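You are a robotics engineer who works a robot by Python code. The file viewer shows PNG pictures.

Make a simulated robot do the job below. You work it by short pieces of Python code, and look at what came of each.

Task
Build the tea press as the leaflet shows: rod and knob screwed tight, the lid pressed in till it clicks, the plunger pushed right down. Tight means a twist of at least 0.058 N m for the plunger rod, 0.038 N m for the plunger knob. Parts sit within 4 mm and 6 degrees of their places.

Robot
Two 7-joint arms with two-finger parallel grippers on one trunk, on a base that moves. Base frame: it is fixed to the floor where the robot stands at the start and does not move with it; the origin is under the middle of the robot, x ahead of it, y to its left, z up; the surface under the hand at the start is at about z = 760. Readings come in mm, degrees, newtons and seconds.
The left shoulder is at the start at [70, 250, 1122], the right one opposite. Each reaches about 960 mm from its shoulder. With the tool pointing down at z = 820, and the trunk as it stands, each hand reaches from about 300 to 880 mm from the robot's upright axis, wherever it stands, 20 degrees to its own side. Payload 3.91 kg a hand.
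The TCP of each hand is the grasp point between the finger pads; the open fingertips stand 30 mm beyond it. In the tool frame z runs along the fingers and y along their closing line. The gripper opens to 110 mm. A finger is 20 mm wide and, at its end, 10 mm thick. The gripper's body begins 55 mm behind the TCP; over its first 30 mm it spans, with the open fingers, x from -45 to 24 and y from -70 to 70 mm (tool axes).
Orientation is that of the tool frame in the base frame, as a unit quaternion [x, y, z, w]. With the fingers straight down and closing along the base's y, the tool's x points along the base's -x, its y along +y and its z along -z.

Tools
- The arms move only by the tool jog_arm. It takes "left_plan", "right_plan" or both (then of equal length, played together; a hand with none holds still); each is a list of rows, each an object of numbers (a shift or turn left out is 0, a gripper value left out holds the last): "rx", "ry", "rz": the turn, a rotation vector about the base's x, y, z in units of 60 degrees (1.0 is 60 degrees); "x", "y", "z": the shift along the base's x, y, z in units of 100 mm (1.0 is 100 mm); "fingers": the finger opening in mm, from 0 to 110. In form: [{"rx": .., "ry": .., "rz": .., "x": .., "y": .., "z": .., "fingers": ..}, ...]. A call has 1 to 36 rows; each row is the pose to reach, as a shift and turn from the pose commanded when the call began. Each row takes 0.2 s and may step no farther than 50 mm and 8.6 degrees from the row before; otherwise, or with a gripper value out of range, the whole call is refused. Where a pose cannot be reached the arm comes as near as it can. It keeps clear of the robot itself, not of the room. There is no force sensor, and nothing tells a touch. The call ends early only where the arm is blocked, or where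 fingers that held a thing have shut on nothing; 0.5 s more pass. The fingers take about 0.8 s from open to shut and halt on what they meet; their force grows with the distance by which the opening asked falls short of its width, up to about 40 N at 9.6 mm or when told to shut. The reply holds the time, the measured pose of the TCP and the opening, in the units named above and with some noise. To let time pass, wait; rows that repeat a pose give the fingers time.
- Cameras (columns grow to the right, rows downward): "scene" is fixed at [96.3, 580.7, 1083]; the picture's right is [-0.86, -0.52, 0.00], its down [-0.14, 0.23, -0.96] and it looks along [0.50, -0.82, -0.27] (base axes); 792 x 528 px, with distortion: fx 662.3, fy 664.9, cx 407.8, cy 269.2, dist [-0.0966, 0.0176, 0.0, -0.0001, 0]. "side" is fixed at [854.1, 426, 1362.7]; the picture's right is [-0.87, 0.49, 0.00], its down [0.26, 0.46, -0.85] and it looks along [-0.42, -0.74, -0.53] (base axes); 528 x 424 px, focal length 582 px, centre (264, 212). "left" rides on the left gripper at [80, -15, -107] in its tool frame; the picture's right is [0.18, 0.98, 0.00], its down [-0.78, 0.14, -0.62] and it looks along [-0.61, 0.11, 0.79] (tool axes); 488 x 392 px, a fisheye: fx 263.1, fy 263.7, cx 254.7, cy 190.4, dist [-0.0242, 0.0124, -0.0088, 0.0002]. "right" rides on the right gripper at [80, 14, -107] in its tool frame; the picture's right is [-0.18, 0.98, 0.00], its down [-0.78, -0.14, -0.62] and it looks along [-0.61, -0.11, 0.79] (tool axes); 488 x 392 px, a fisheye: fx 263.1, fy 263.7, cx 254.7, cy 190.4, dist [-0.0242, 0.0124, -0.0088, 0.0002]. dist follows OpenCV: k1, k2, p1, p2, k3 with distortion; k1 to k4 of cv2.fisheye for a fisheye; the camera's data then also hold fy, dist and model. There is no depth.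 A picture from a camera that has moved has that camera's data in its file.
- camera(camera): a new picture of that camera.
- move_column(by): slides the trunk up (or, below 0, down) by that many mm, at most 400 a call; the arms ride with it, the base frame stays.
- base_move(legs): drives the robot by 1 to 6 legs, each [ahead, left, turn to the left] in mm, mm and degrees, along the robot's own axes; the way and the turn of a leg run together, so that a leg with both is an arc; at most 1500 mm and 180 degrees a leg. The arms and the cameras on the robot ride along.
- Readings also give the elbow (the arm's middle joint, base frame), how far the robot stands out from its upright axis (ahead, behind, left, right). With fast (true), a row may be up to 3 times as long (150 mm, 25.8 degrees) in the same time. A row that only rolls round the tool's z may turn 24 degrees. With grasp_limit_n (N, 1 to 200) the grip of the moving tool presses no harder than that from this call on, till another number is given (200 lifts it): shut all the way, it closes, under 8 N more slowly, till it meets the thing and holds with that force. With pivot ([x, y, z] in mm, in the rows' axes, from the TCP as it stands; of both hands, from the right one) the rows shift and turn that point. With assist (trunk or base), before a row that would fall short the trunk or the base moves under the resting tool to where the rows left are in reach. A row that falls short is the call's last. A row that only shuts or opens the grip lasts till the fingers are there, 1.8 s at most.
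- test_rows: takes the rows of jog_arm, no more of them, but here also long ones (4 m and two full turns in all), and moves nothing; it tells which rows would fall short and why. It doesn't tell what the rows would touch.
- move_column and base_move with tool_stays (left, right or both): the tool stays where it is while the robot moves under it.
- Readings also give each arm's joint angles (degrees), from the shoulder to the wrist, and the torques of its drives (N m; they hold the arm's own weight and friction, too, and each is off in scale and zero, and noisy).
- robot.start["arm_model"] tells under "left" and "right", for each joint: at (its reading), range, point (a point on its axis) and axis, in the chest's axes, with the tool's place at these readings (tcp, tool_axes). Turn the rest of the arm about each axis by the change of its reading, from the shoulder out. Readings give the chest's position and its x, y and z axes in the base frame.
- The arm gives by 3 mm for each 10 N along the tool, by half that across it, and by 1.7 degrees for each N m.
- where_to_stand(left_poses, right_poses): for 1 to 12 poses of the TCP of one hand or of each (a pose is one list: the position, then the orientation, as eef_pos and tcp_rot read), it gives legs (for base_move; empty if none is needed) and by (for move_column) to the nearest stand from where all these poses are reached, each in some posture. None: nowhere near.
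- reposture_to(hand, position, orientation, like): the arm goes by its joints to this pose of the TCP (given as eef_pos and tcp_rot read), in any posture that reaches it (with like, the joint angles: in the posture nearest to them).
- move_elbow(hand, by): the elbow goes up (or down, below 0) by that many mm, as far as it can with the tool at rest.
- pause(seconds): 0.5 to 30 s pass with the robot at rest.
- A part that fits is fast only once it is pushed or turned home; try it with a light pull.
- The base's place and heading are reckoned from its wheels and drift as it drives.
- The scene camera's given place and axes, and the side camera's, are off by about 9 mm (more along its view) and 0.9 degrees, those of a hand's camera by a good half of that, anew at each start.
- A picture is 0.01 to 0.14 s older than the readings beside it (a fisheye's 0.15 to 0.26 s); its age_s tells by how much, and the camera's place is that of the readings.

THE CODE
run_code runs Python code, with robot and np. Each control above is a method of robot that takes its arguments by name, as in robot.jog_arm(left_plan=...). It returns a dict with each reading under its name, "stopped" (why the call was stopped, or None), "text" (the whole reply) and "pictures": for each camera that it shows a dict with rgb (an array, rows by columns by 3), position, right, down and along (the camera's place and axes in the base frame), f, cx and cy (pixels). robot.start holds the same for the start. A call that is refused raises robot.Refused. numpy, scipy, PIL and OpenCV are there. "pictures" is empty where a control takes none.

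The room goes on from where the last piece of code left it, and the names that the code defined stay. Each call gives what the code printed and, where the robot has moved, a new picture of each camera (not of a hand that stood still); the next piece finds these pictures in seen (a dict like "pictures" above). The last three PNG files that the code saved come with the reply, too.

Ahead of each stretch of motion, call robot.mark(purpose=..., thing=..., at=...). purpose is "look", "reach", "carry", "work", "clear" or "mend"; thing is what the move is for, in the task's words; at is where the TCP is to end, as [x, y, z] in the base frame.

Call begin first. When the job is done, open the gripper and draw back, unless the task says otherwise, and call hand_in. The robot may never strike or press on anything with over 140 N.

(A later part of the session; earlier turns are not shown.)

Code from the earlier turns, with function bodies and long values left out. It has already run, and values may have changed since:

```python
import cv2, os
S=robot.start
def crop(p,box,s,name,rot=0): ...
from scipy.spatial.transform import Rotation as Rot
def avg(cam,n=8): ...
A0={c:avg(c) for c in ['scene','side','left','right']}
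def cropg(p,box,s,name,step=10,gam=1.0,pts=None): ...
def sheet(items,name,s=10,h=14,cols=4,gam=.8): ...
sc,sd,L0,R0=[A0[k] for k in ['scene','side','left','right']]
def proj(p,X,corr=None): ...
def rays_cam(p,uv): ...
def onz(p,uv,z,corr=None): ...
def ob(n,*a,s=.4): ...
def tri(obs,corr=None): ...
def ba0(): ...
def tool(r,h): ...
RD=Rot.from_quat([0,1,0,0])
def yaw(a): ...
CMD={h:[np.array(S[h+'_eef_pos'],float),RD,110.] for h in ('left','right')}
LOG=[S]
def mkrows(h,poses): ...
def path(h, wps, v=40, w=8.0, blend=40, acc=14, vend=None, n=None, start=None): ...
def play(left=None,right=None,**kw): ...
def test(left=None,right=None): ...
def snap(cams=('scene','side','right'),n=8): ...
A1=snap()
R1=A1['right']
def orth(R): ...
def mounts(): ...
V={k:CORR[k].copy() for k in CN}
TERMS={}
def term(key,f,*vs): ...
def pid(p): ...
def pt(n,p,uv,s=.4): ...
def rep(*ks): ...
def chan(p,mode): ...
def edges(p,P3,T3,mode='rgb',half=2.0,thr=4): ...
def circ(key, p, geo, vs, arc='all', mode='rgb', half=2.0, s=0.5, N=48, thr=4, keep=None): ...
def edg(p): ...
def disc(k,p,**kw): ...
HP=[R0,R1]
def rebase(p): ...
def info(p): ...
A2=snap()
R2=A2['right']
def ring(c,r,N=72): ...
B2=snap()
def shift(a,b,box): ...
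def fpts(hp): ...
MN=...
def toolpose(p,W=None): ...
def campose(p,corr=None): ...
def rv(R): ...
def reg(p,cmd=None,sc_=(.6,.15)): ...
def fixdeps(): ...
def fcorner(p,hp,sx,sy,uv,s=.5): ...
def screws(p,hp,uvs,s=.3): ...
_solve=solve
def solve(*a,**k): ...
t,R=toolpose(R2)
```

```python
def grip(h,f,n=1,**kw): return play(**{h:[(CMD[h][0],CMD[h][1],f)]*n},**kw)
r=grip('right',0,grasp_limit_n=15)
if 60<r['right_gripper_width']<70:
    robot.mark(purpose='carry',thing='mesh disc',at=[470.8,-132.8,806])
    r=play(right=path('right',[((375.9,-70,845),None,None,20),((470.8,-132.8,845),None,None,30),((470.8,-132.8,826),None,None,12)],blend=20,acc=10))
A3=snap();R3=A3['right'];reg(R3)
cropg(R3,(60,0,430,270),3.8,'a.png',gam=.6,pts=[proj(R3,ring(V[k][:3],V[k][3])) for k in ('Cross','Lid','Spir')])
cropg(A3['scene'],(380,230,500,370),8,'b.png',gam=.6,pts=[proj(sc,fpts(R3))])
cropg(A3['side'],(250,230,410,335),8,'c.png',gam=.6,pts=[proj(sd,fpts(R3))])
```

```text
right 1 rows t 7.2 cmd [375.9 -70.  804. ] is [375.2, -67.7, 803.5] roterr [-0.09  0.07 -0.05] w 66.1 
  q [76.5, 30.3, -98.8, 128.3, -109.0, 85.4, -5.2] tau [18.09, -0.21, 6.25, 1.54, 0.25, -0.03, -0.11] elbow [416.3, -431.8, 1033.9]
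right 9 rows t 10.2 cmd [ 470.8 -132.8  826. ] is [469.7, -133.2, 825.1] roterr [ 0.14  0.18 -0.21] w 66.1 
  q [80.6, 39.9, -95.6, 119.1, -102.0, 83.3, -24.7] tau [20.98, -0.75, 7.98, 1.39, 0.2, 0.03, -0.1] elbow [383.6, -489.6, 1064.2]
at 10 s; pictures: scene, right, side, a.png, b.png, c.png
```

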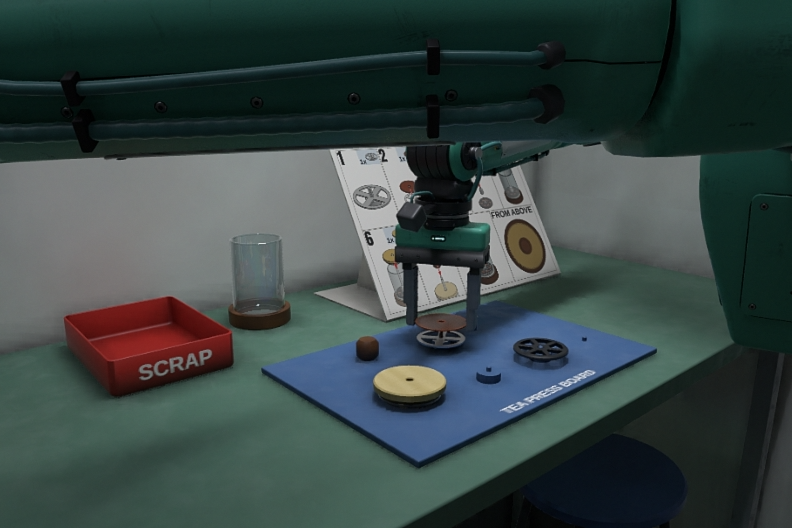

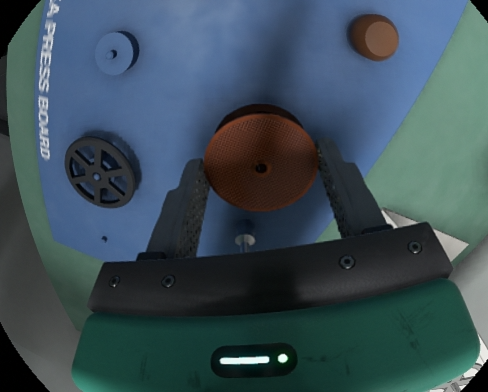

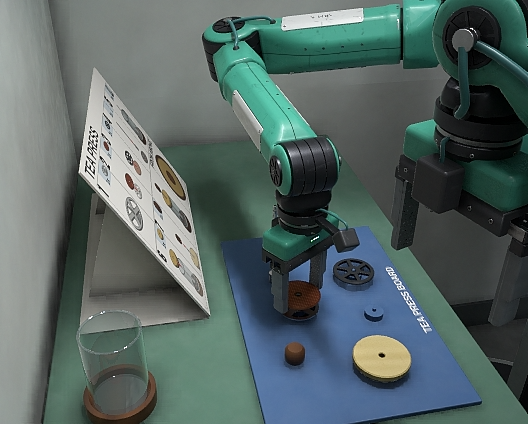

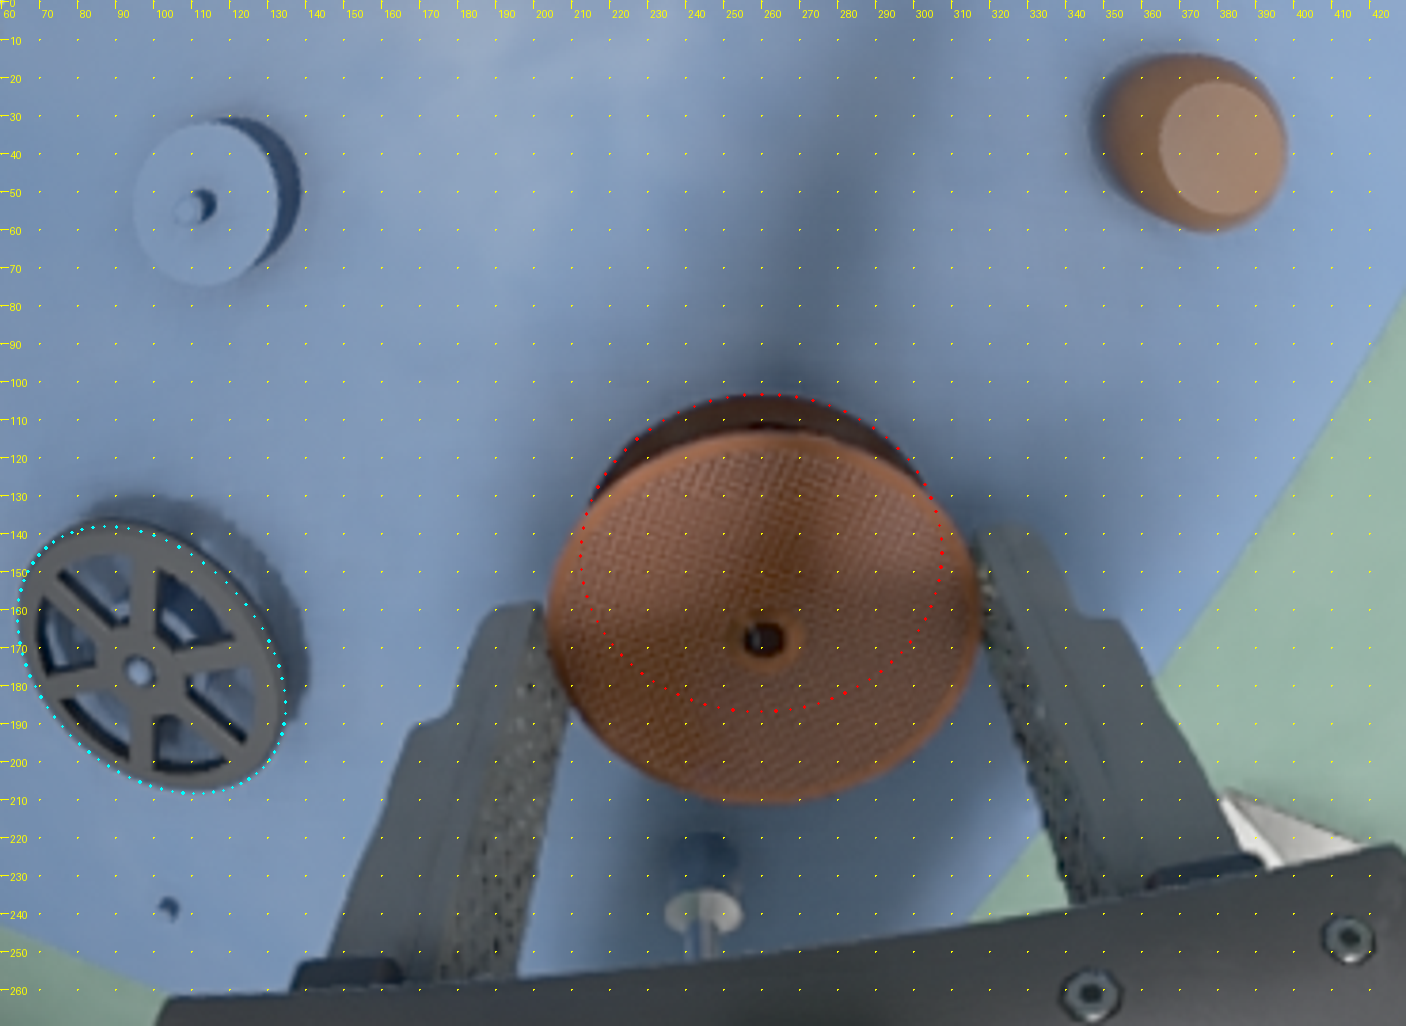

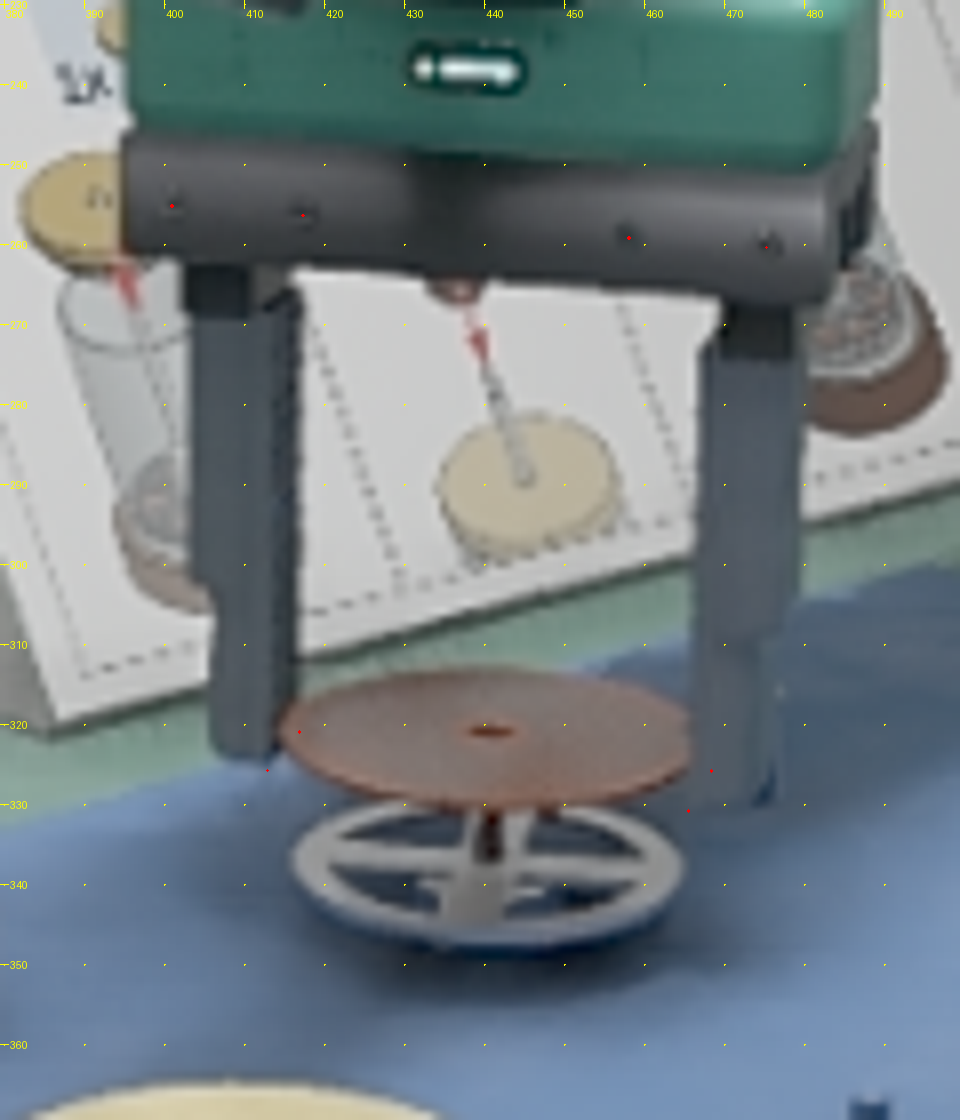

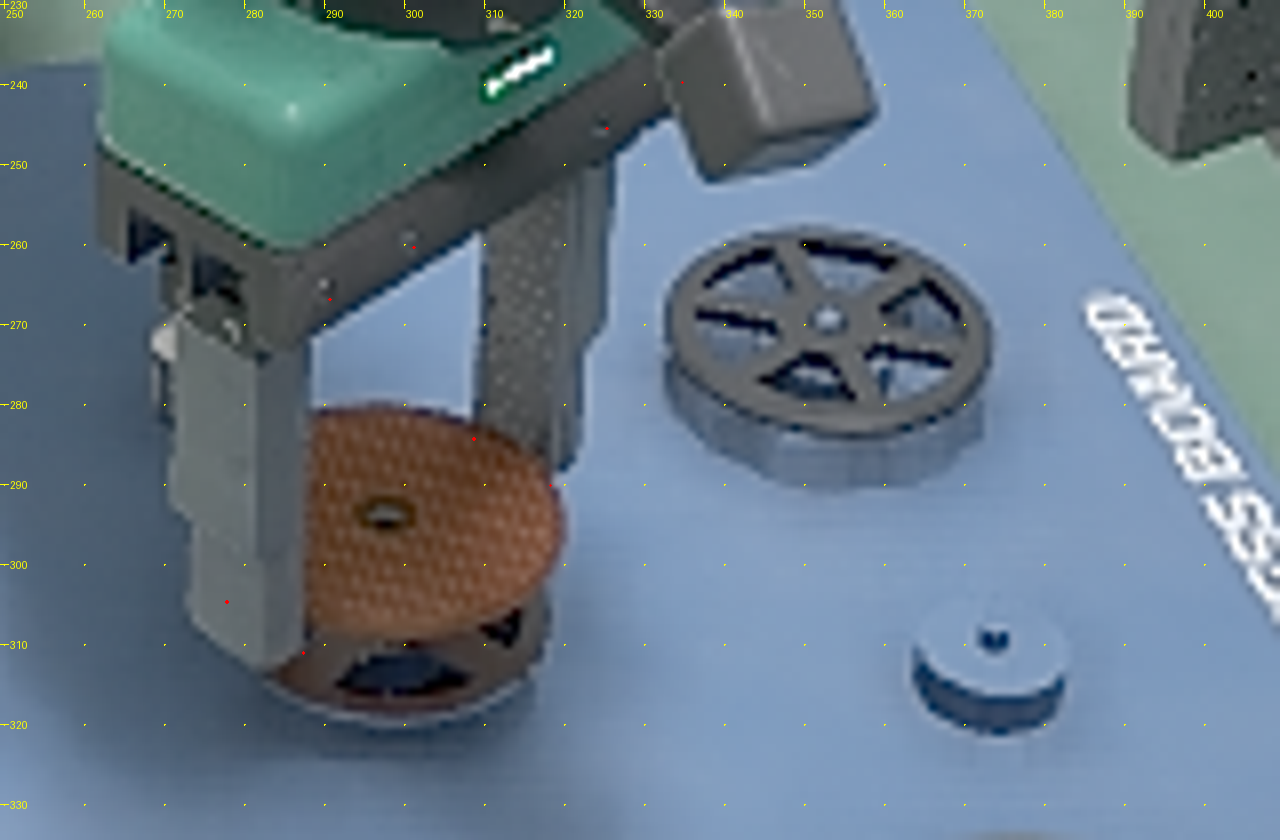

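```python
V['M3']=np.array([470,-132,802,33.46,.3]); term('M3r',lambda V:(V['M3'][3:]-V['Mesh'][3:])/.05,'M3','Mesh')
screws(A3['scene'],R3,[(475.5,259.9),(457.7,258.7),(417.5,256.0),(401,254.9)],.4)
pt('knob',R3,(381.2,38.2));pt('meshpin',R3,(109.3,54.8),.6);pt('spirpin',R3,(95.5,176.5),.6);pt('lfL',R3,(381.2,208.8),.7)
for hf in (2.5,1.2):
    disc('M3',R3,mode='rb',half=hf);disc('M3',A3['scene'],mode='rb',half=hf,keep=lambda uv:uv[:,0]<463);disc('M3',A3['side'],mode='rb',half=hf,keep=lambda uv:uv[:,0]>289)
    disc('Spir',R3,half=hf)
    solve()
rep('M3','Cross','stud','Spir',R3['key'],'offright','right'); print(V['M3'][:3]-V['stud'])
q=avg('scene',30);q['name']='scene'
cropg(q,(410,318,472,360),20,'a.png',gam=.55)
cropg(sc,(410,318,472,360),20,'b.png',gam=.55)
cropg(sd,(272,286,324,330),20,'c.png',gam=.55)
```

```text
cost 156.4 n 954
  big c Spir near right8 1.7884666760176438
cost 136.2 n 948
M3 [ 470.24 -133.61  801.55   33.42    0.71] +- [0.41 0.49 1.17 0.11 0.19]
Cross [ 469.7  -132.3   779.18   31.12   -1.05] +- [0.42 0.47 1.18 0.14 0.34]
stud [ 469.71 -132.3   795.38] +- [0.43 0.48 1.31]
Spir [ 345.62 -159.69  782.3    33.31    2.94] +- [0.48 0.53 1.18 0.13 0.27]
Tright8 [-0.73 -0.02 -0.72  0.15  0.18 -0.19] +- [0.4  0.44 0.5  0.12 0.09 0.1 ]
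offright [-0.91  0.39 -0.73 -0.02  0.15 -0.13] +- [0.53 0.59 0.61 0.13 0.11 0.12]
right [-3.27 -2.39  1.29  0.37  0.03  0.31] +- [0.17 0.7  0.92 0.11 0.08 0.07]
[ 0.53 -1.31  6.17]
at 10 s; pictures: a.png, b.png, c.png
```

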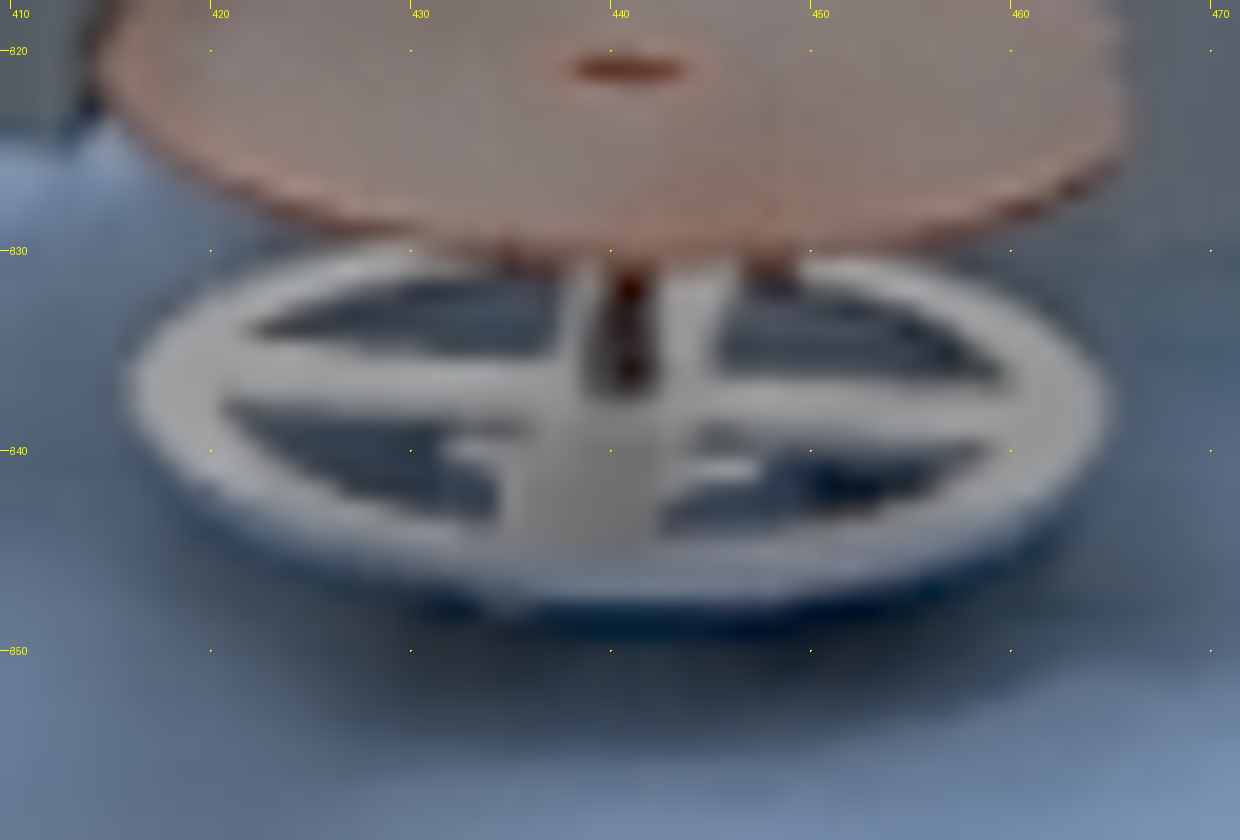

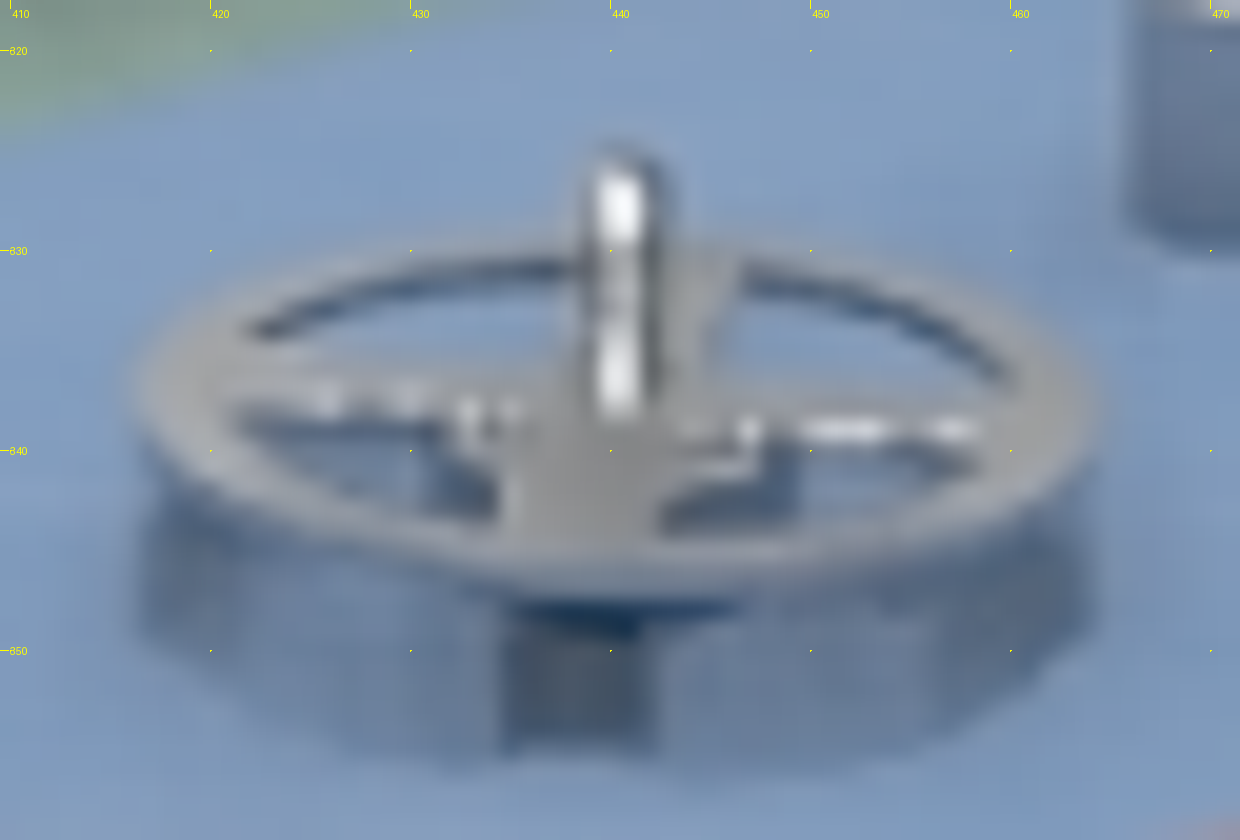

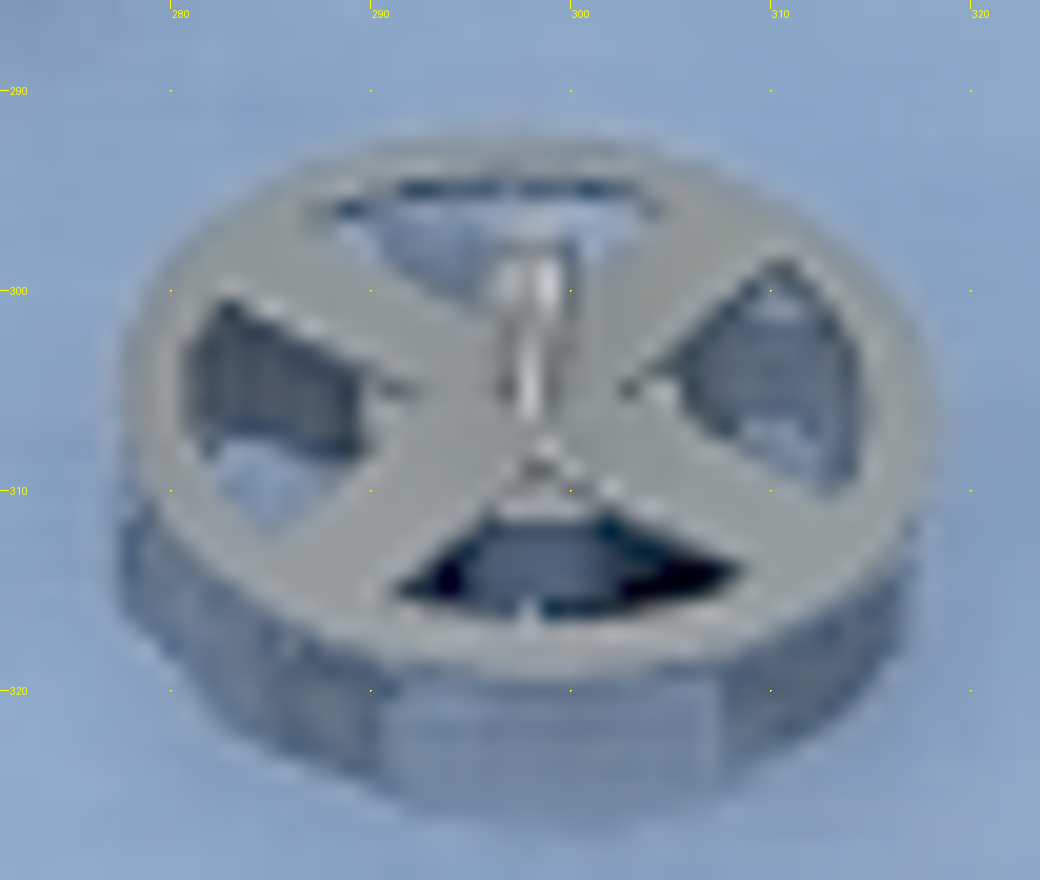

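```python
r=play(right=path('right',[((470.3,-131.5,823.5),None,None,4),((470.3,-131.5,806.5),None,None,6)],blend=1,acc=6))
A4=snap();R4=A4['right'];reg(R4)
print(shift(R3,R4,(215,125,305,200)))
cropg(R4,(170,90,370,250),5,'a.png',gam=.6)
cropg(A4['scene'],(395,300,490,365),12,'b.png',gam=.6)
```

```text
right 5 rows t 11.5 cmd [ 470.3 -131.5  806.5] is [469.3, -129.9, 805.6] roterr [-0.34  0.12 -0.05] w 66.1 
  q [78.9, 39.1, -96.8, 118.0, -104.4, 82.3, -24.5] tau [19.87, -0.26, 7.63, 0.97, -0.04, -0.15, -0.12] elbow [386.0, -487.3, 1053.4]
[-2.08 -1.87]
at 12 s; pictures: scene, right, side, a.png, b.png
```

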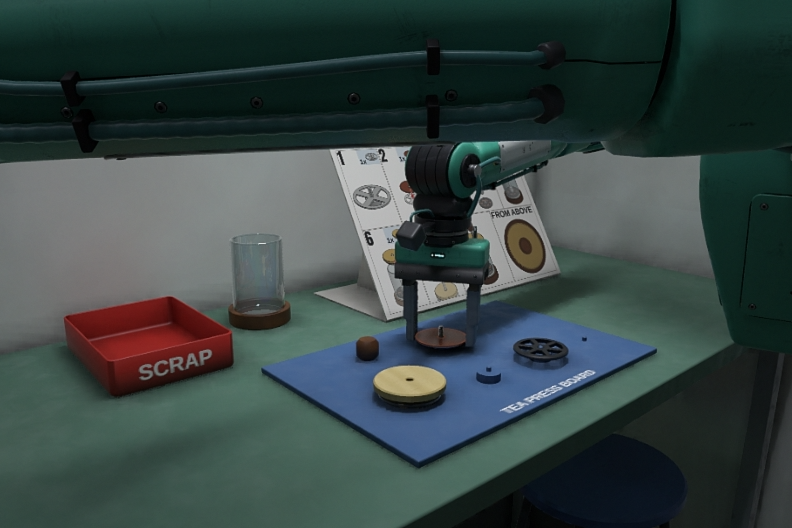

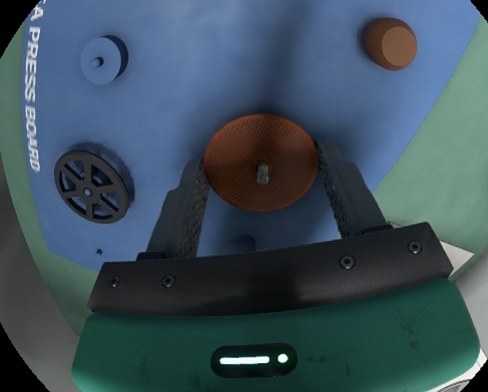

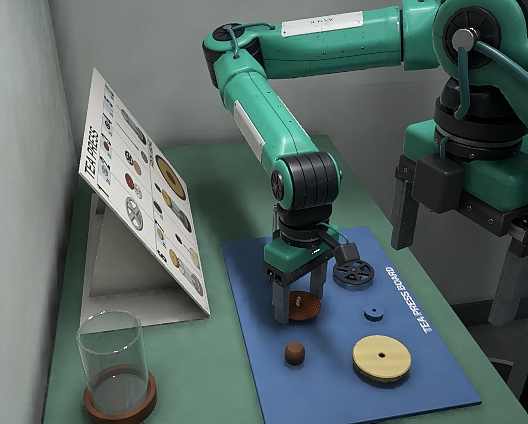

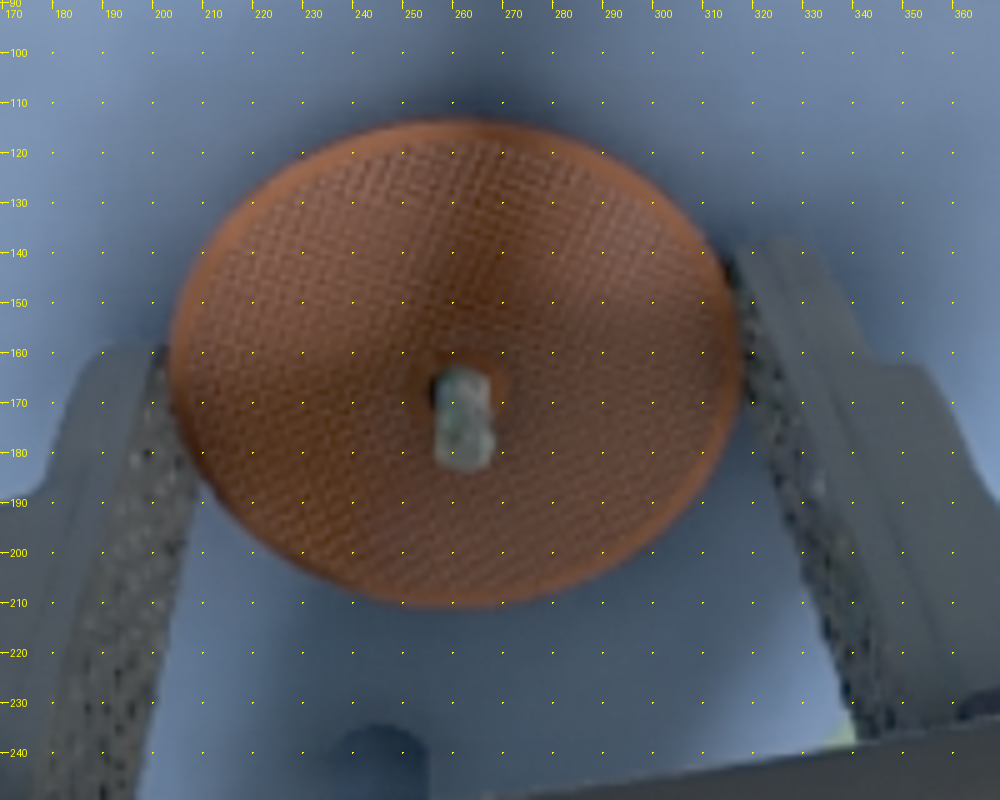

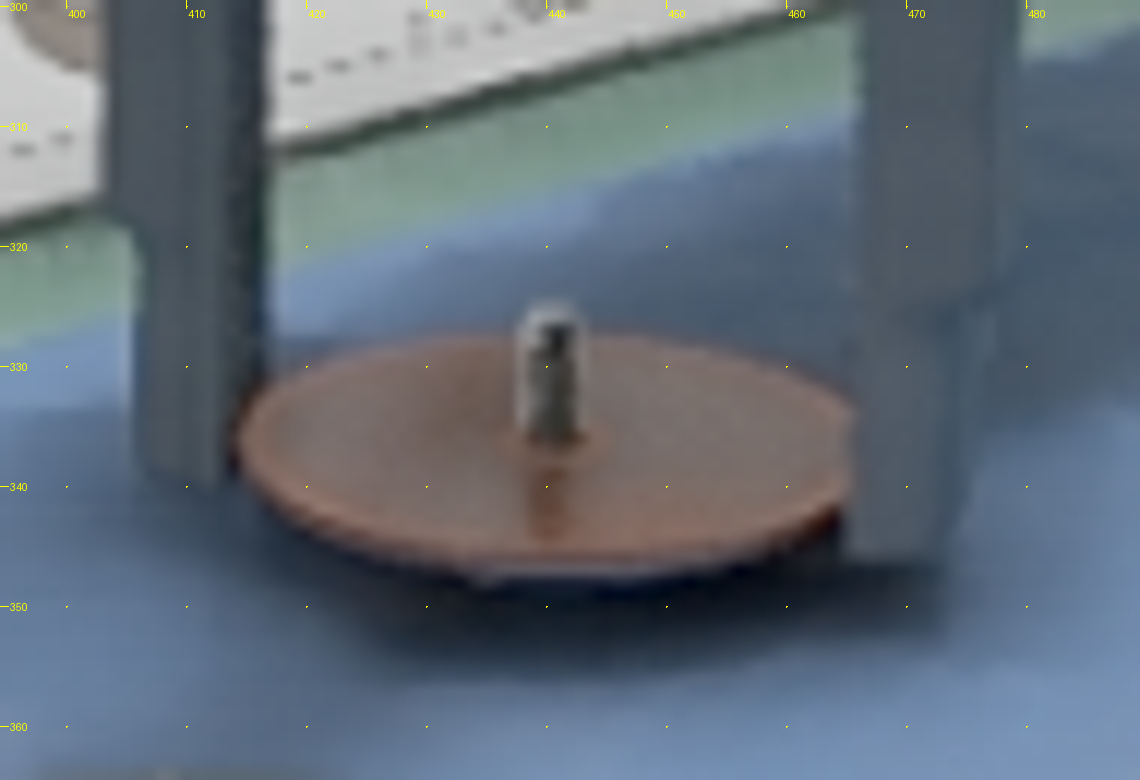

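```python
robot.mark(purpose='clear',thing='mesh disc',at=[470.3,-131.5,806.5])
r=grip('right',79)
robot.mark(purpose='reach',thing='spiral plate',at=[346.5,-160.3,806.5])
r=play(right=path('right',[((470.3,-131.5,852),None,None,22),((346.5,-160.3,852),None,None,35),((346.5,-160.3,806.5),None,None,18)],blend=24,acc=10))
A5=snap();R5=A5['right'];reg(R5)
cropg(R5,(60,0,430,270),3.8,'a.png',gam=.6,pts=[proj(R5,ring(V[k][:3],V[k][3])) for k in ('Cross','Lid','Spir')])
cropg(A5['scene'],(480,260,610,380),8,'b.png',gam=.6,pts=[proj(sc,fpts(R5))])
for hf in (3,1.2):
    disc('Spir',R5,half=hf); solve([R5['key']])
t,R=toolpose(R5);print('in tool',(V['Spir'][:3]-t)@R); rep(R5['key'])
```

```text
right 1 rows t 12.1 cmd [ 470.3 -131.5  806.5] is [469.7, -131.7, 804.3] roterr [-0.05 -0.25 -0.05] w 79.1 
  q [78.8, 39.4, -96.8, 118.3, -104.8, 82.0, -24.4] tau [20.64, -0.99, 8.26, 1.0, 0.17, 0.04, -0.09] elbow [384.2, -488.9, 1054.6]
right 10 rows t 14.4 cmd [ 346.5 -160.3  806.5] is [346.5, -160.6, 807.4] roterr [-0.05 -0.25 -0.05] w 79.1 
  q [76.0, 46.6, -100.2, 138.8, -112.2, 84.2, -10.7] tau [16.06, 0.26, 6.34, 2.77, 0.06, -0.14, -0.24] elbow [349.2, -527.5, 1043.3]
cost 26.3 n 37
  big cmTright12 [-1.02 -0.59  5.   -0.07 -1.25  0.26]
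  big c Spir far right12 1.475465386628686
cost 18.8 n 42
  big cmTright12 [-1.31 -0.71  5.41 -0.54 -0.89  0.25]
in tool [ 0.47  0.97 26.72]
Tright12 [-1.69 -0.04  2.52 -0.11  0.01 -0.09] +- [0.11 0.15 0.37 0.11 0.12 0.1 ]
at 14 s; pictures: scene, right, side, a.png, b.png
```

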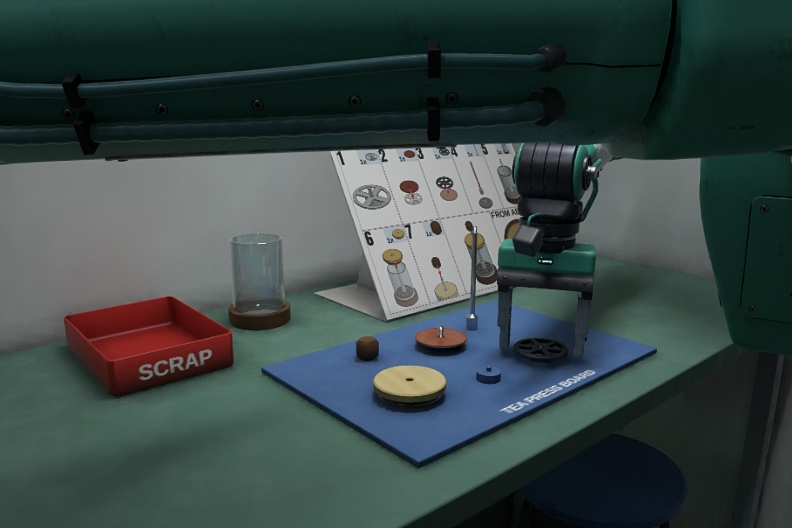

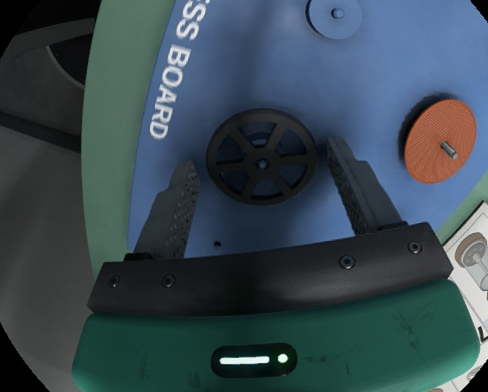

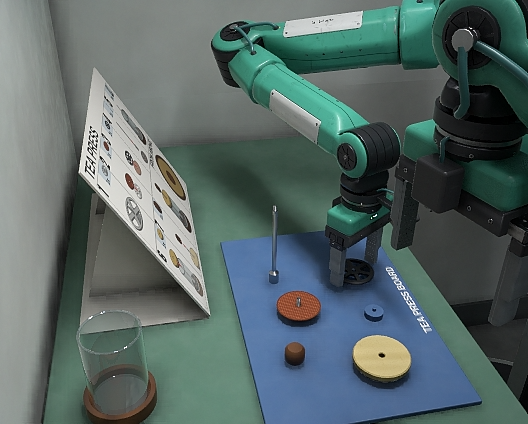

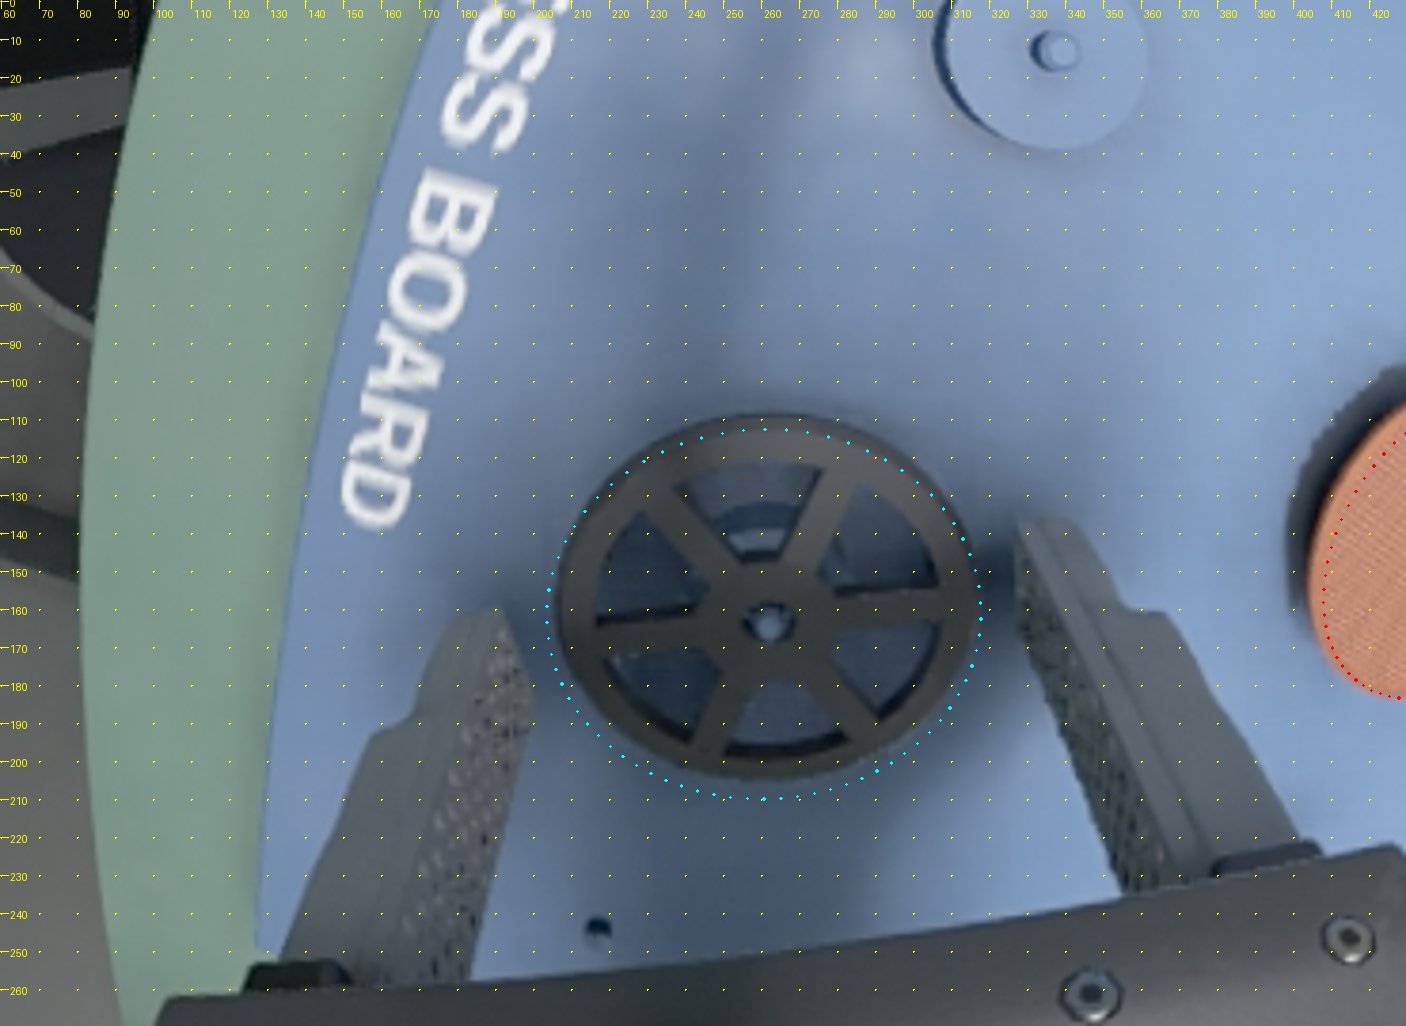

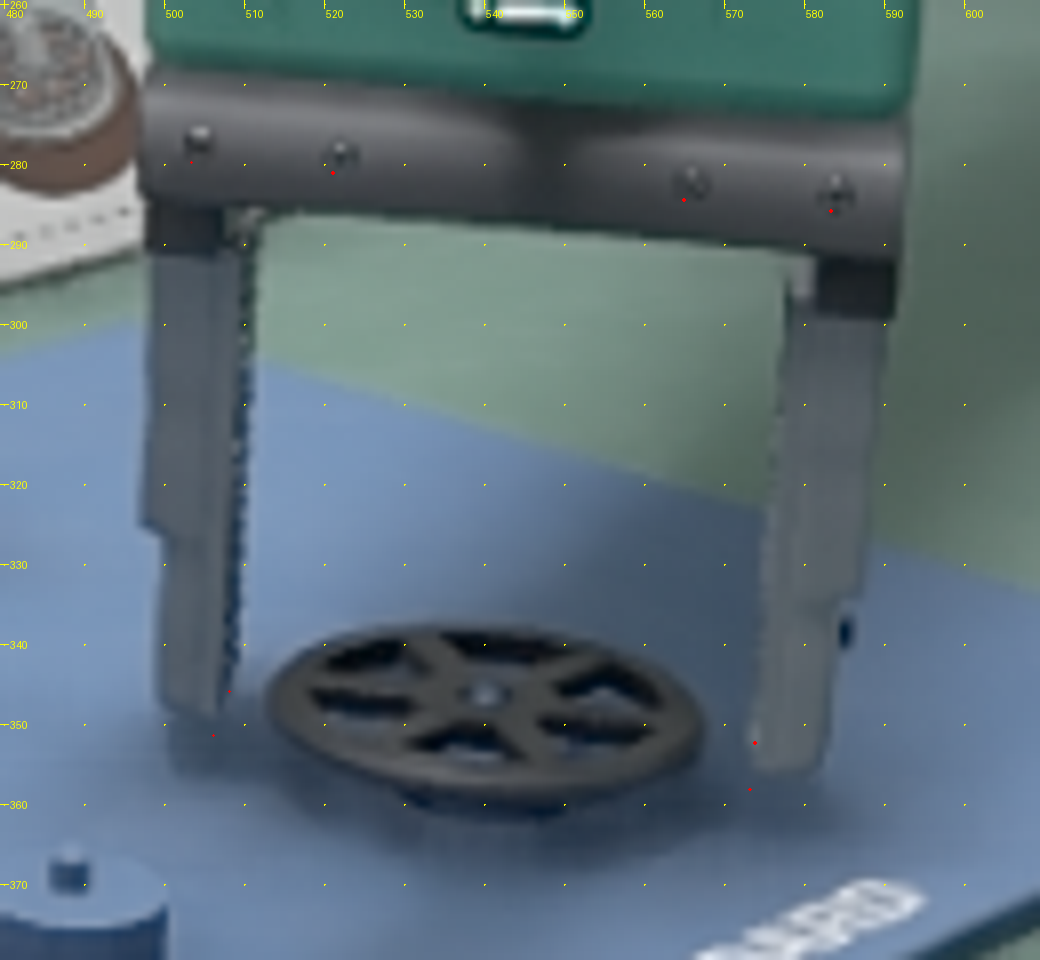

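```python
B5=snap();print(shift(R5,B5['right'],(205,105,320,210)),shift(A5['scene'],B5['scene'],(500,240,590,300)))
screws(A5['scene'],R5,[(584,283.8),(566,282.3),(522,278.8),(504.4,277.2)],.4)
pt('meshpin',R5,(338.3,13.2),.6);pt('pin',R5,(216.8,246.3),.7);pt('C',R5,(126.5,248.3),.6)
solve()
disc('Spir',R5,half=1.5); solve()
t,R=toolpose(R5);print('in tool',(V['Spir'][:3]-t)@R); rep(R5['key'],'Spir','stud','fing')
for r_ in LOG: print(r_['time'],r_['chest position'],r_['chest axes'][2],r_['robot x, y, heading'],r_['trunk travel left (down, up)'])
```

```text
[0.   0.01] [ 0. -0.]
cost 159.4 n 1016
  big cmTright12 [-0.65 -0.73  4.63 -0.56 -0.83 -0.08]
cost 169.0 n 1029
  big cmTright12 [-0.5  -0.69  5.24 -1.   -1.45 -0.05]
in tool [ 0.63  0.81 26.93]
Tright12 [-1.15  0.02  2.29 -0.25 -0.16 -0.12] +- [0.41 0.4  0.48 0.13 0.11 0.11]
Spir [ 346.04 -159.57  781.86   33.16    3.07] +- [0.42 0.46 1.16 0.12 0.25]
stud [ 470.08 -132.22  794.99] +- [0.41 0.44 1.29]
fing [ 9.73  1.01 29.41] +- [0.14 0.19 1.02]
0.0 [4.1, -0.8, 1121.7] [0.0037, -0.0007, 1.0] [-2.9, 0.6, -0.1] [-557.0, 383.0]
3.9 [4.4, 1.3, 1118.5] [0.0039, 0.0002, 1.0] [-2.9, 0.6, -0.1] [-557.0, 383.0]
5.5 [4.4, 1.3, 1118.5] [0.0039, 0.0002, 1.0] [-2.9, 0.6, -0.1] [-553.0, 387.0]
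7.2 [4.3, 1.3, 1118.5] [0.0037, 0.0003, 1.0] [-2.9, 0.6, -0.1] [-553.0, 387.0]
10.2 [4.5, 1.0, 1118.5] [0.004, 0.0, 1.0] [-2.9, 0.6, -0.1] [-553.0, 387.0]
11.5 [4.3, 1.0, 1118.6] [0.0038, 0.0, 1.0] [-2.9, 0.6, -0.1] [-553.0, 387.0]
12.1 [4.5, 1.0, 1118.5] [0.0039, 0.0, 1.0] [-2.9, 0.6, -0.1] [-553.0, 387.0]
14.4 [3.3, 1.1, 1117.1] [0.0036, -0.0002, 1.0] [-2.9, 0.6, -0.1] [-553.0, 387.0]
at 14 s; pictures: none, as the robot has not moved
```

```python
Y=yaw(-75)
r=play(right=[((347.1,-159.7,804),Y,None),((347.1,-159.7,804),Y,0)])
if 60<r['right_gripper_width']<70:
    robot.mark(purpose='carry',thing='spiral plate',at=[470.6,-132.3,811])
    r=play(right=path('right',[((347.1,-159.7,848),None,None,20),((470.6,-132.3,848),None,None,32),((470.6,-132.3,828),None,None,12)],blend=20,acc=10))
A6=snap();R6=A6['right'];reg(R6,sc_=(1,.15))
V['S6']=np.array([470,-132,803,33.2,3]); term('S6r',lambda V:(V['S6'][3:]-V['Spir'][3:])/.05,'S6','Spir')
V['M5']=np.array([470,-132.2,781.5,33.46,.5]); term('M5r',lambda V:(V['M5'][3:]-V['Mesh'][3:])/.05,'M5','Mesh')
for hf in (2.5,1.2):
    for p in (A5['scene'],A5['side'],R5): disc('M5',p,mode='rb',half=hf)
    solve(['M5'])
rep('M5')
cropg(R6,(60,0,430,270),3.8,'a.png',gam=.6,pts=[proj(R6,ring(V[k][:3],V[k][3])) for k in ('M5','S6')])
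cropg(A6['scene'],(380,240,500,360),9,'b.png',gam=.6,pts=[proj(sc,fpts(R6)),proj(sc,ring(V['S6'][:3],33.2))])
cropg(A6['side'],(260,260,340,335),11,'c.png',gam=.6,pts=[proj(sd,fpts(R6)),proj(sd,ring(V['S6'][:3],33.2))])
```

```text
right 2 rows t 16.3 cmd [ 347.1 -159.7  804. ] is [346.4, -159.4, 804.4] roterr [-0.11  0.23 -0.05] w 65.9 
  q [75.7, 46.7, -100.2, 138.4, -112.2, 84.0, -11.2] tau [15.27, -0.6, 5.64, 2.91, 0.21, -0.01, 0.05] elbow [348.9, -527.1, 1044.3]
right 10 rows t 19.3 cmd [ 470.6 -132.3  828. ] is [470.3, -131.1, 827.4] roterr [-0.02  0.16 -0.05] w 65.9 
  q [80.5, 39.7, -95.0, 119.2, -102.1, 83.9, -24.5] tau [21.05, 0.6, 7.99, 1.26, 0.04, -0.12, -0.02] elbow [385.5, -487.8, 1065.1]
cost 8.3 n 141
cost 4.1 n 140
M5 [ 469.79 -131.83  781.31   33.36    0.67] +- [0.1  0.09 0.1  0.04 0.05]
at 19 s; pictures: scene, right, side, a.png, b.png, c.png
```

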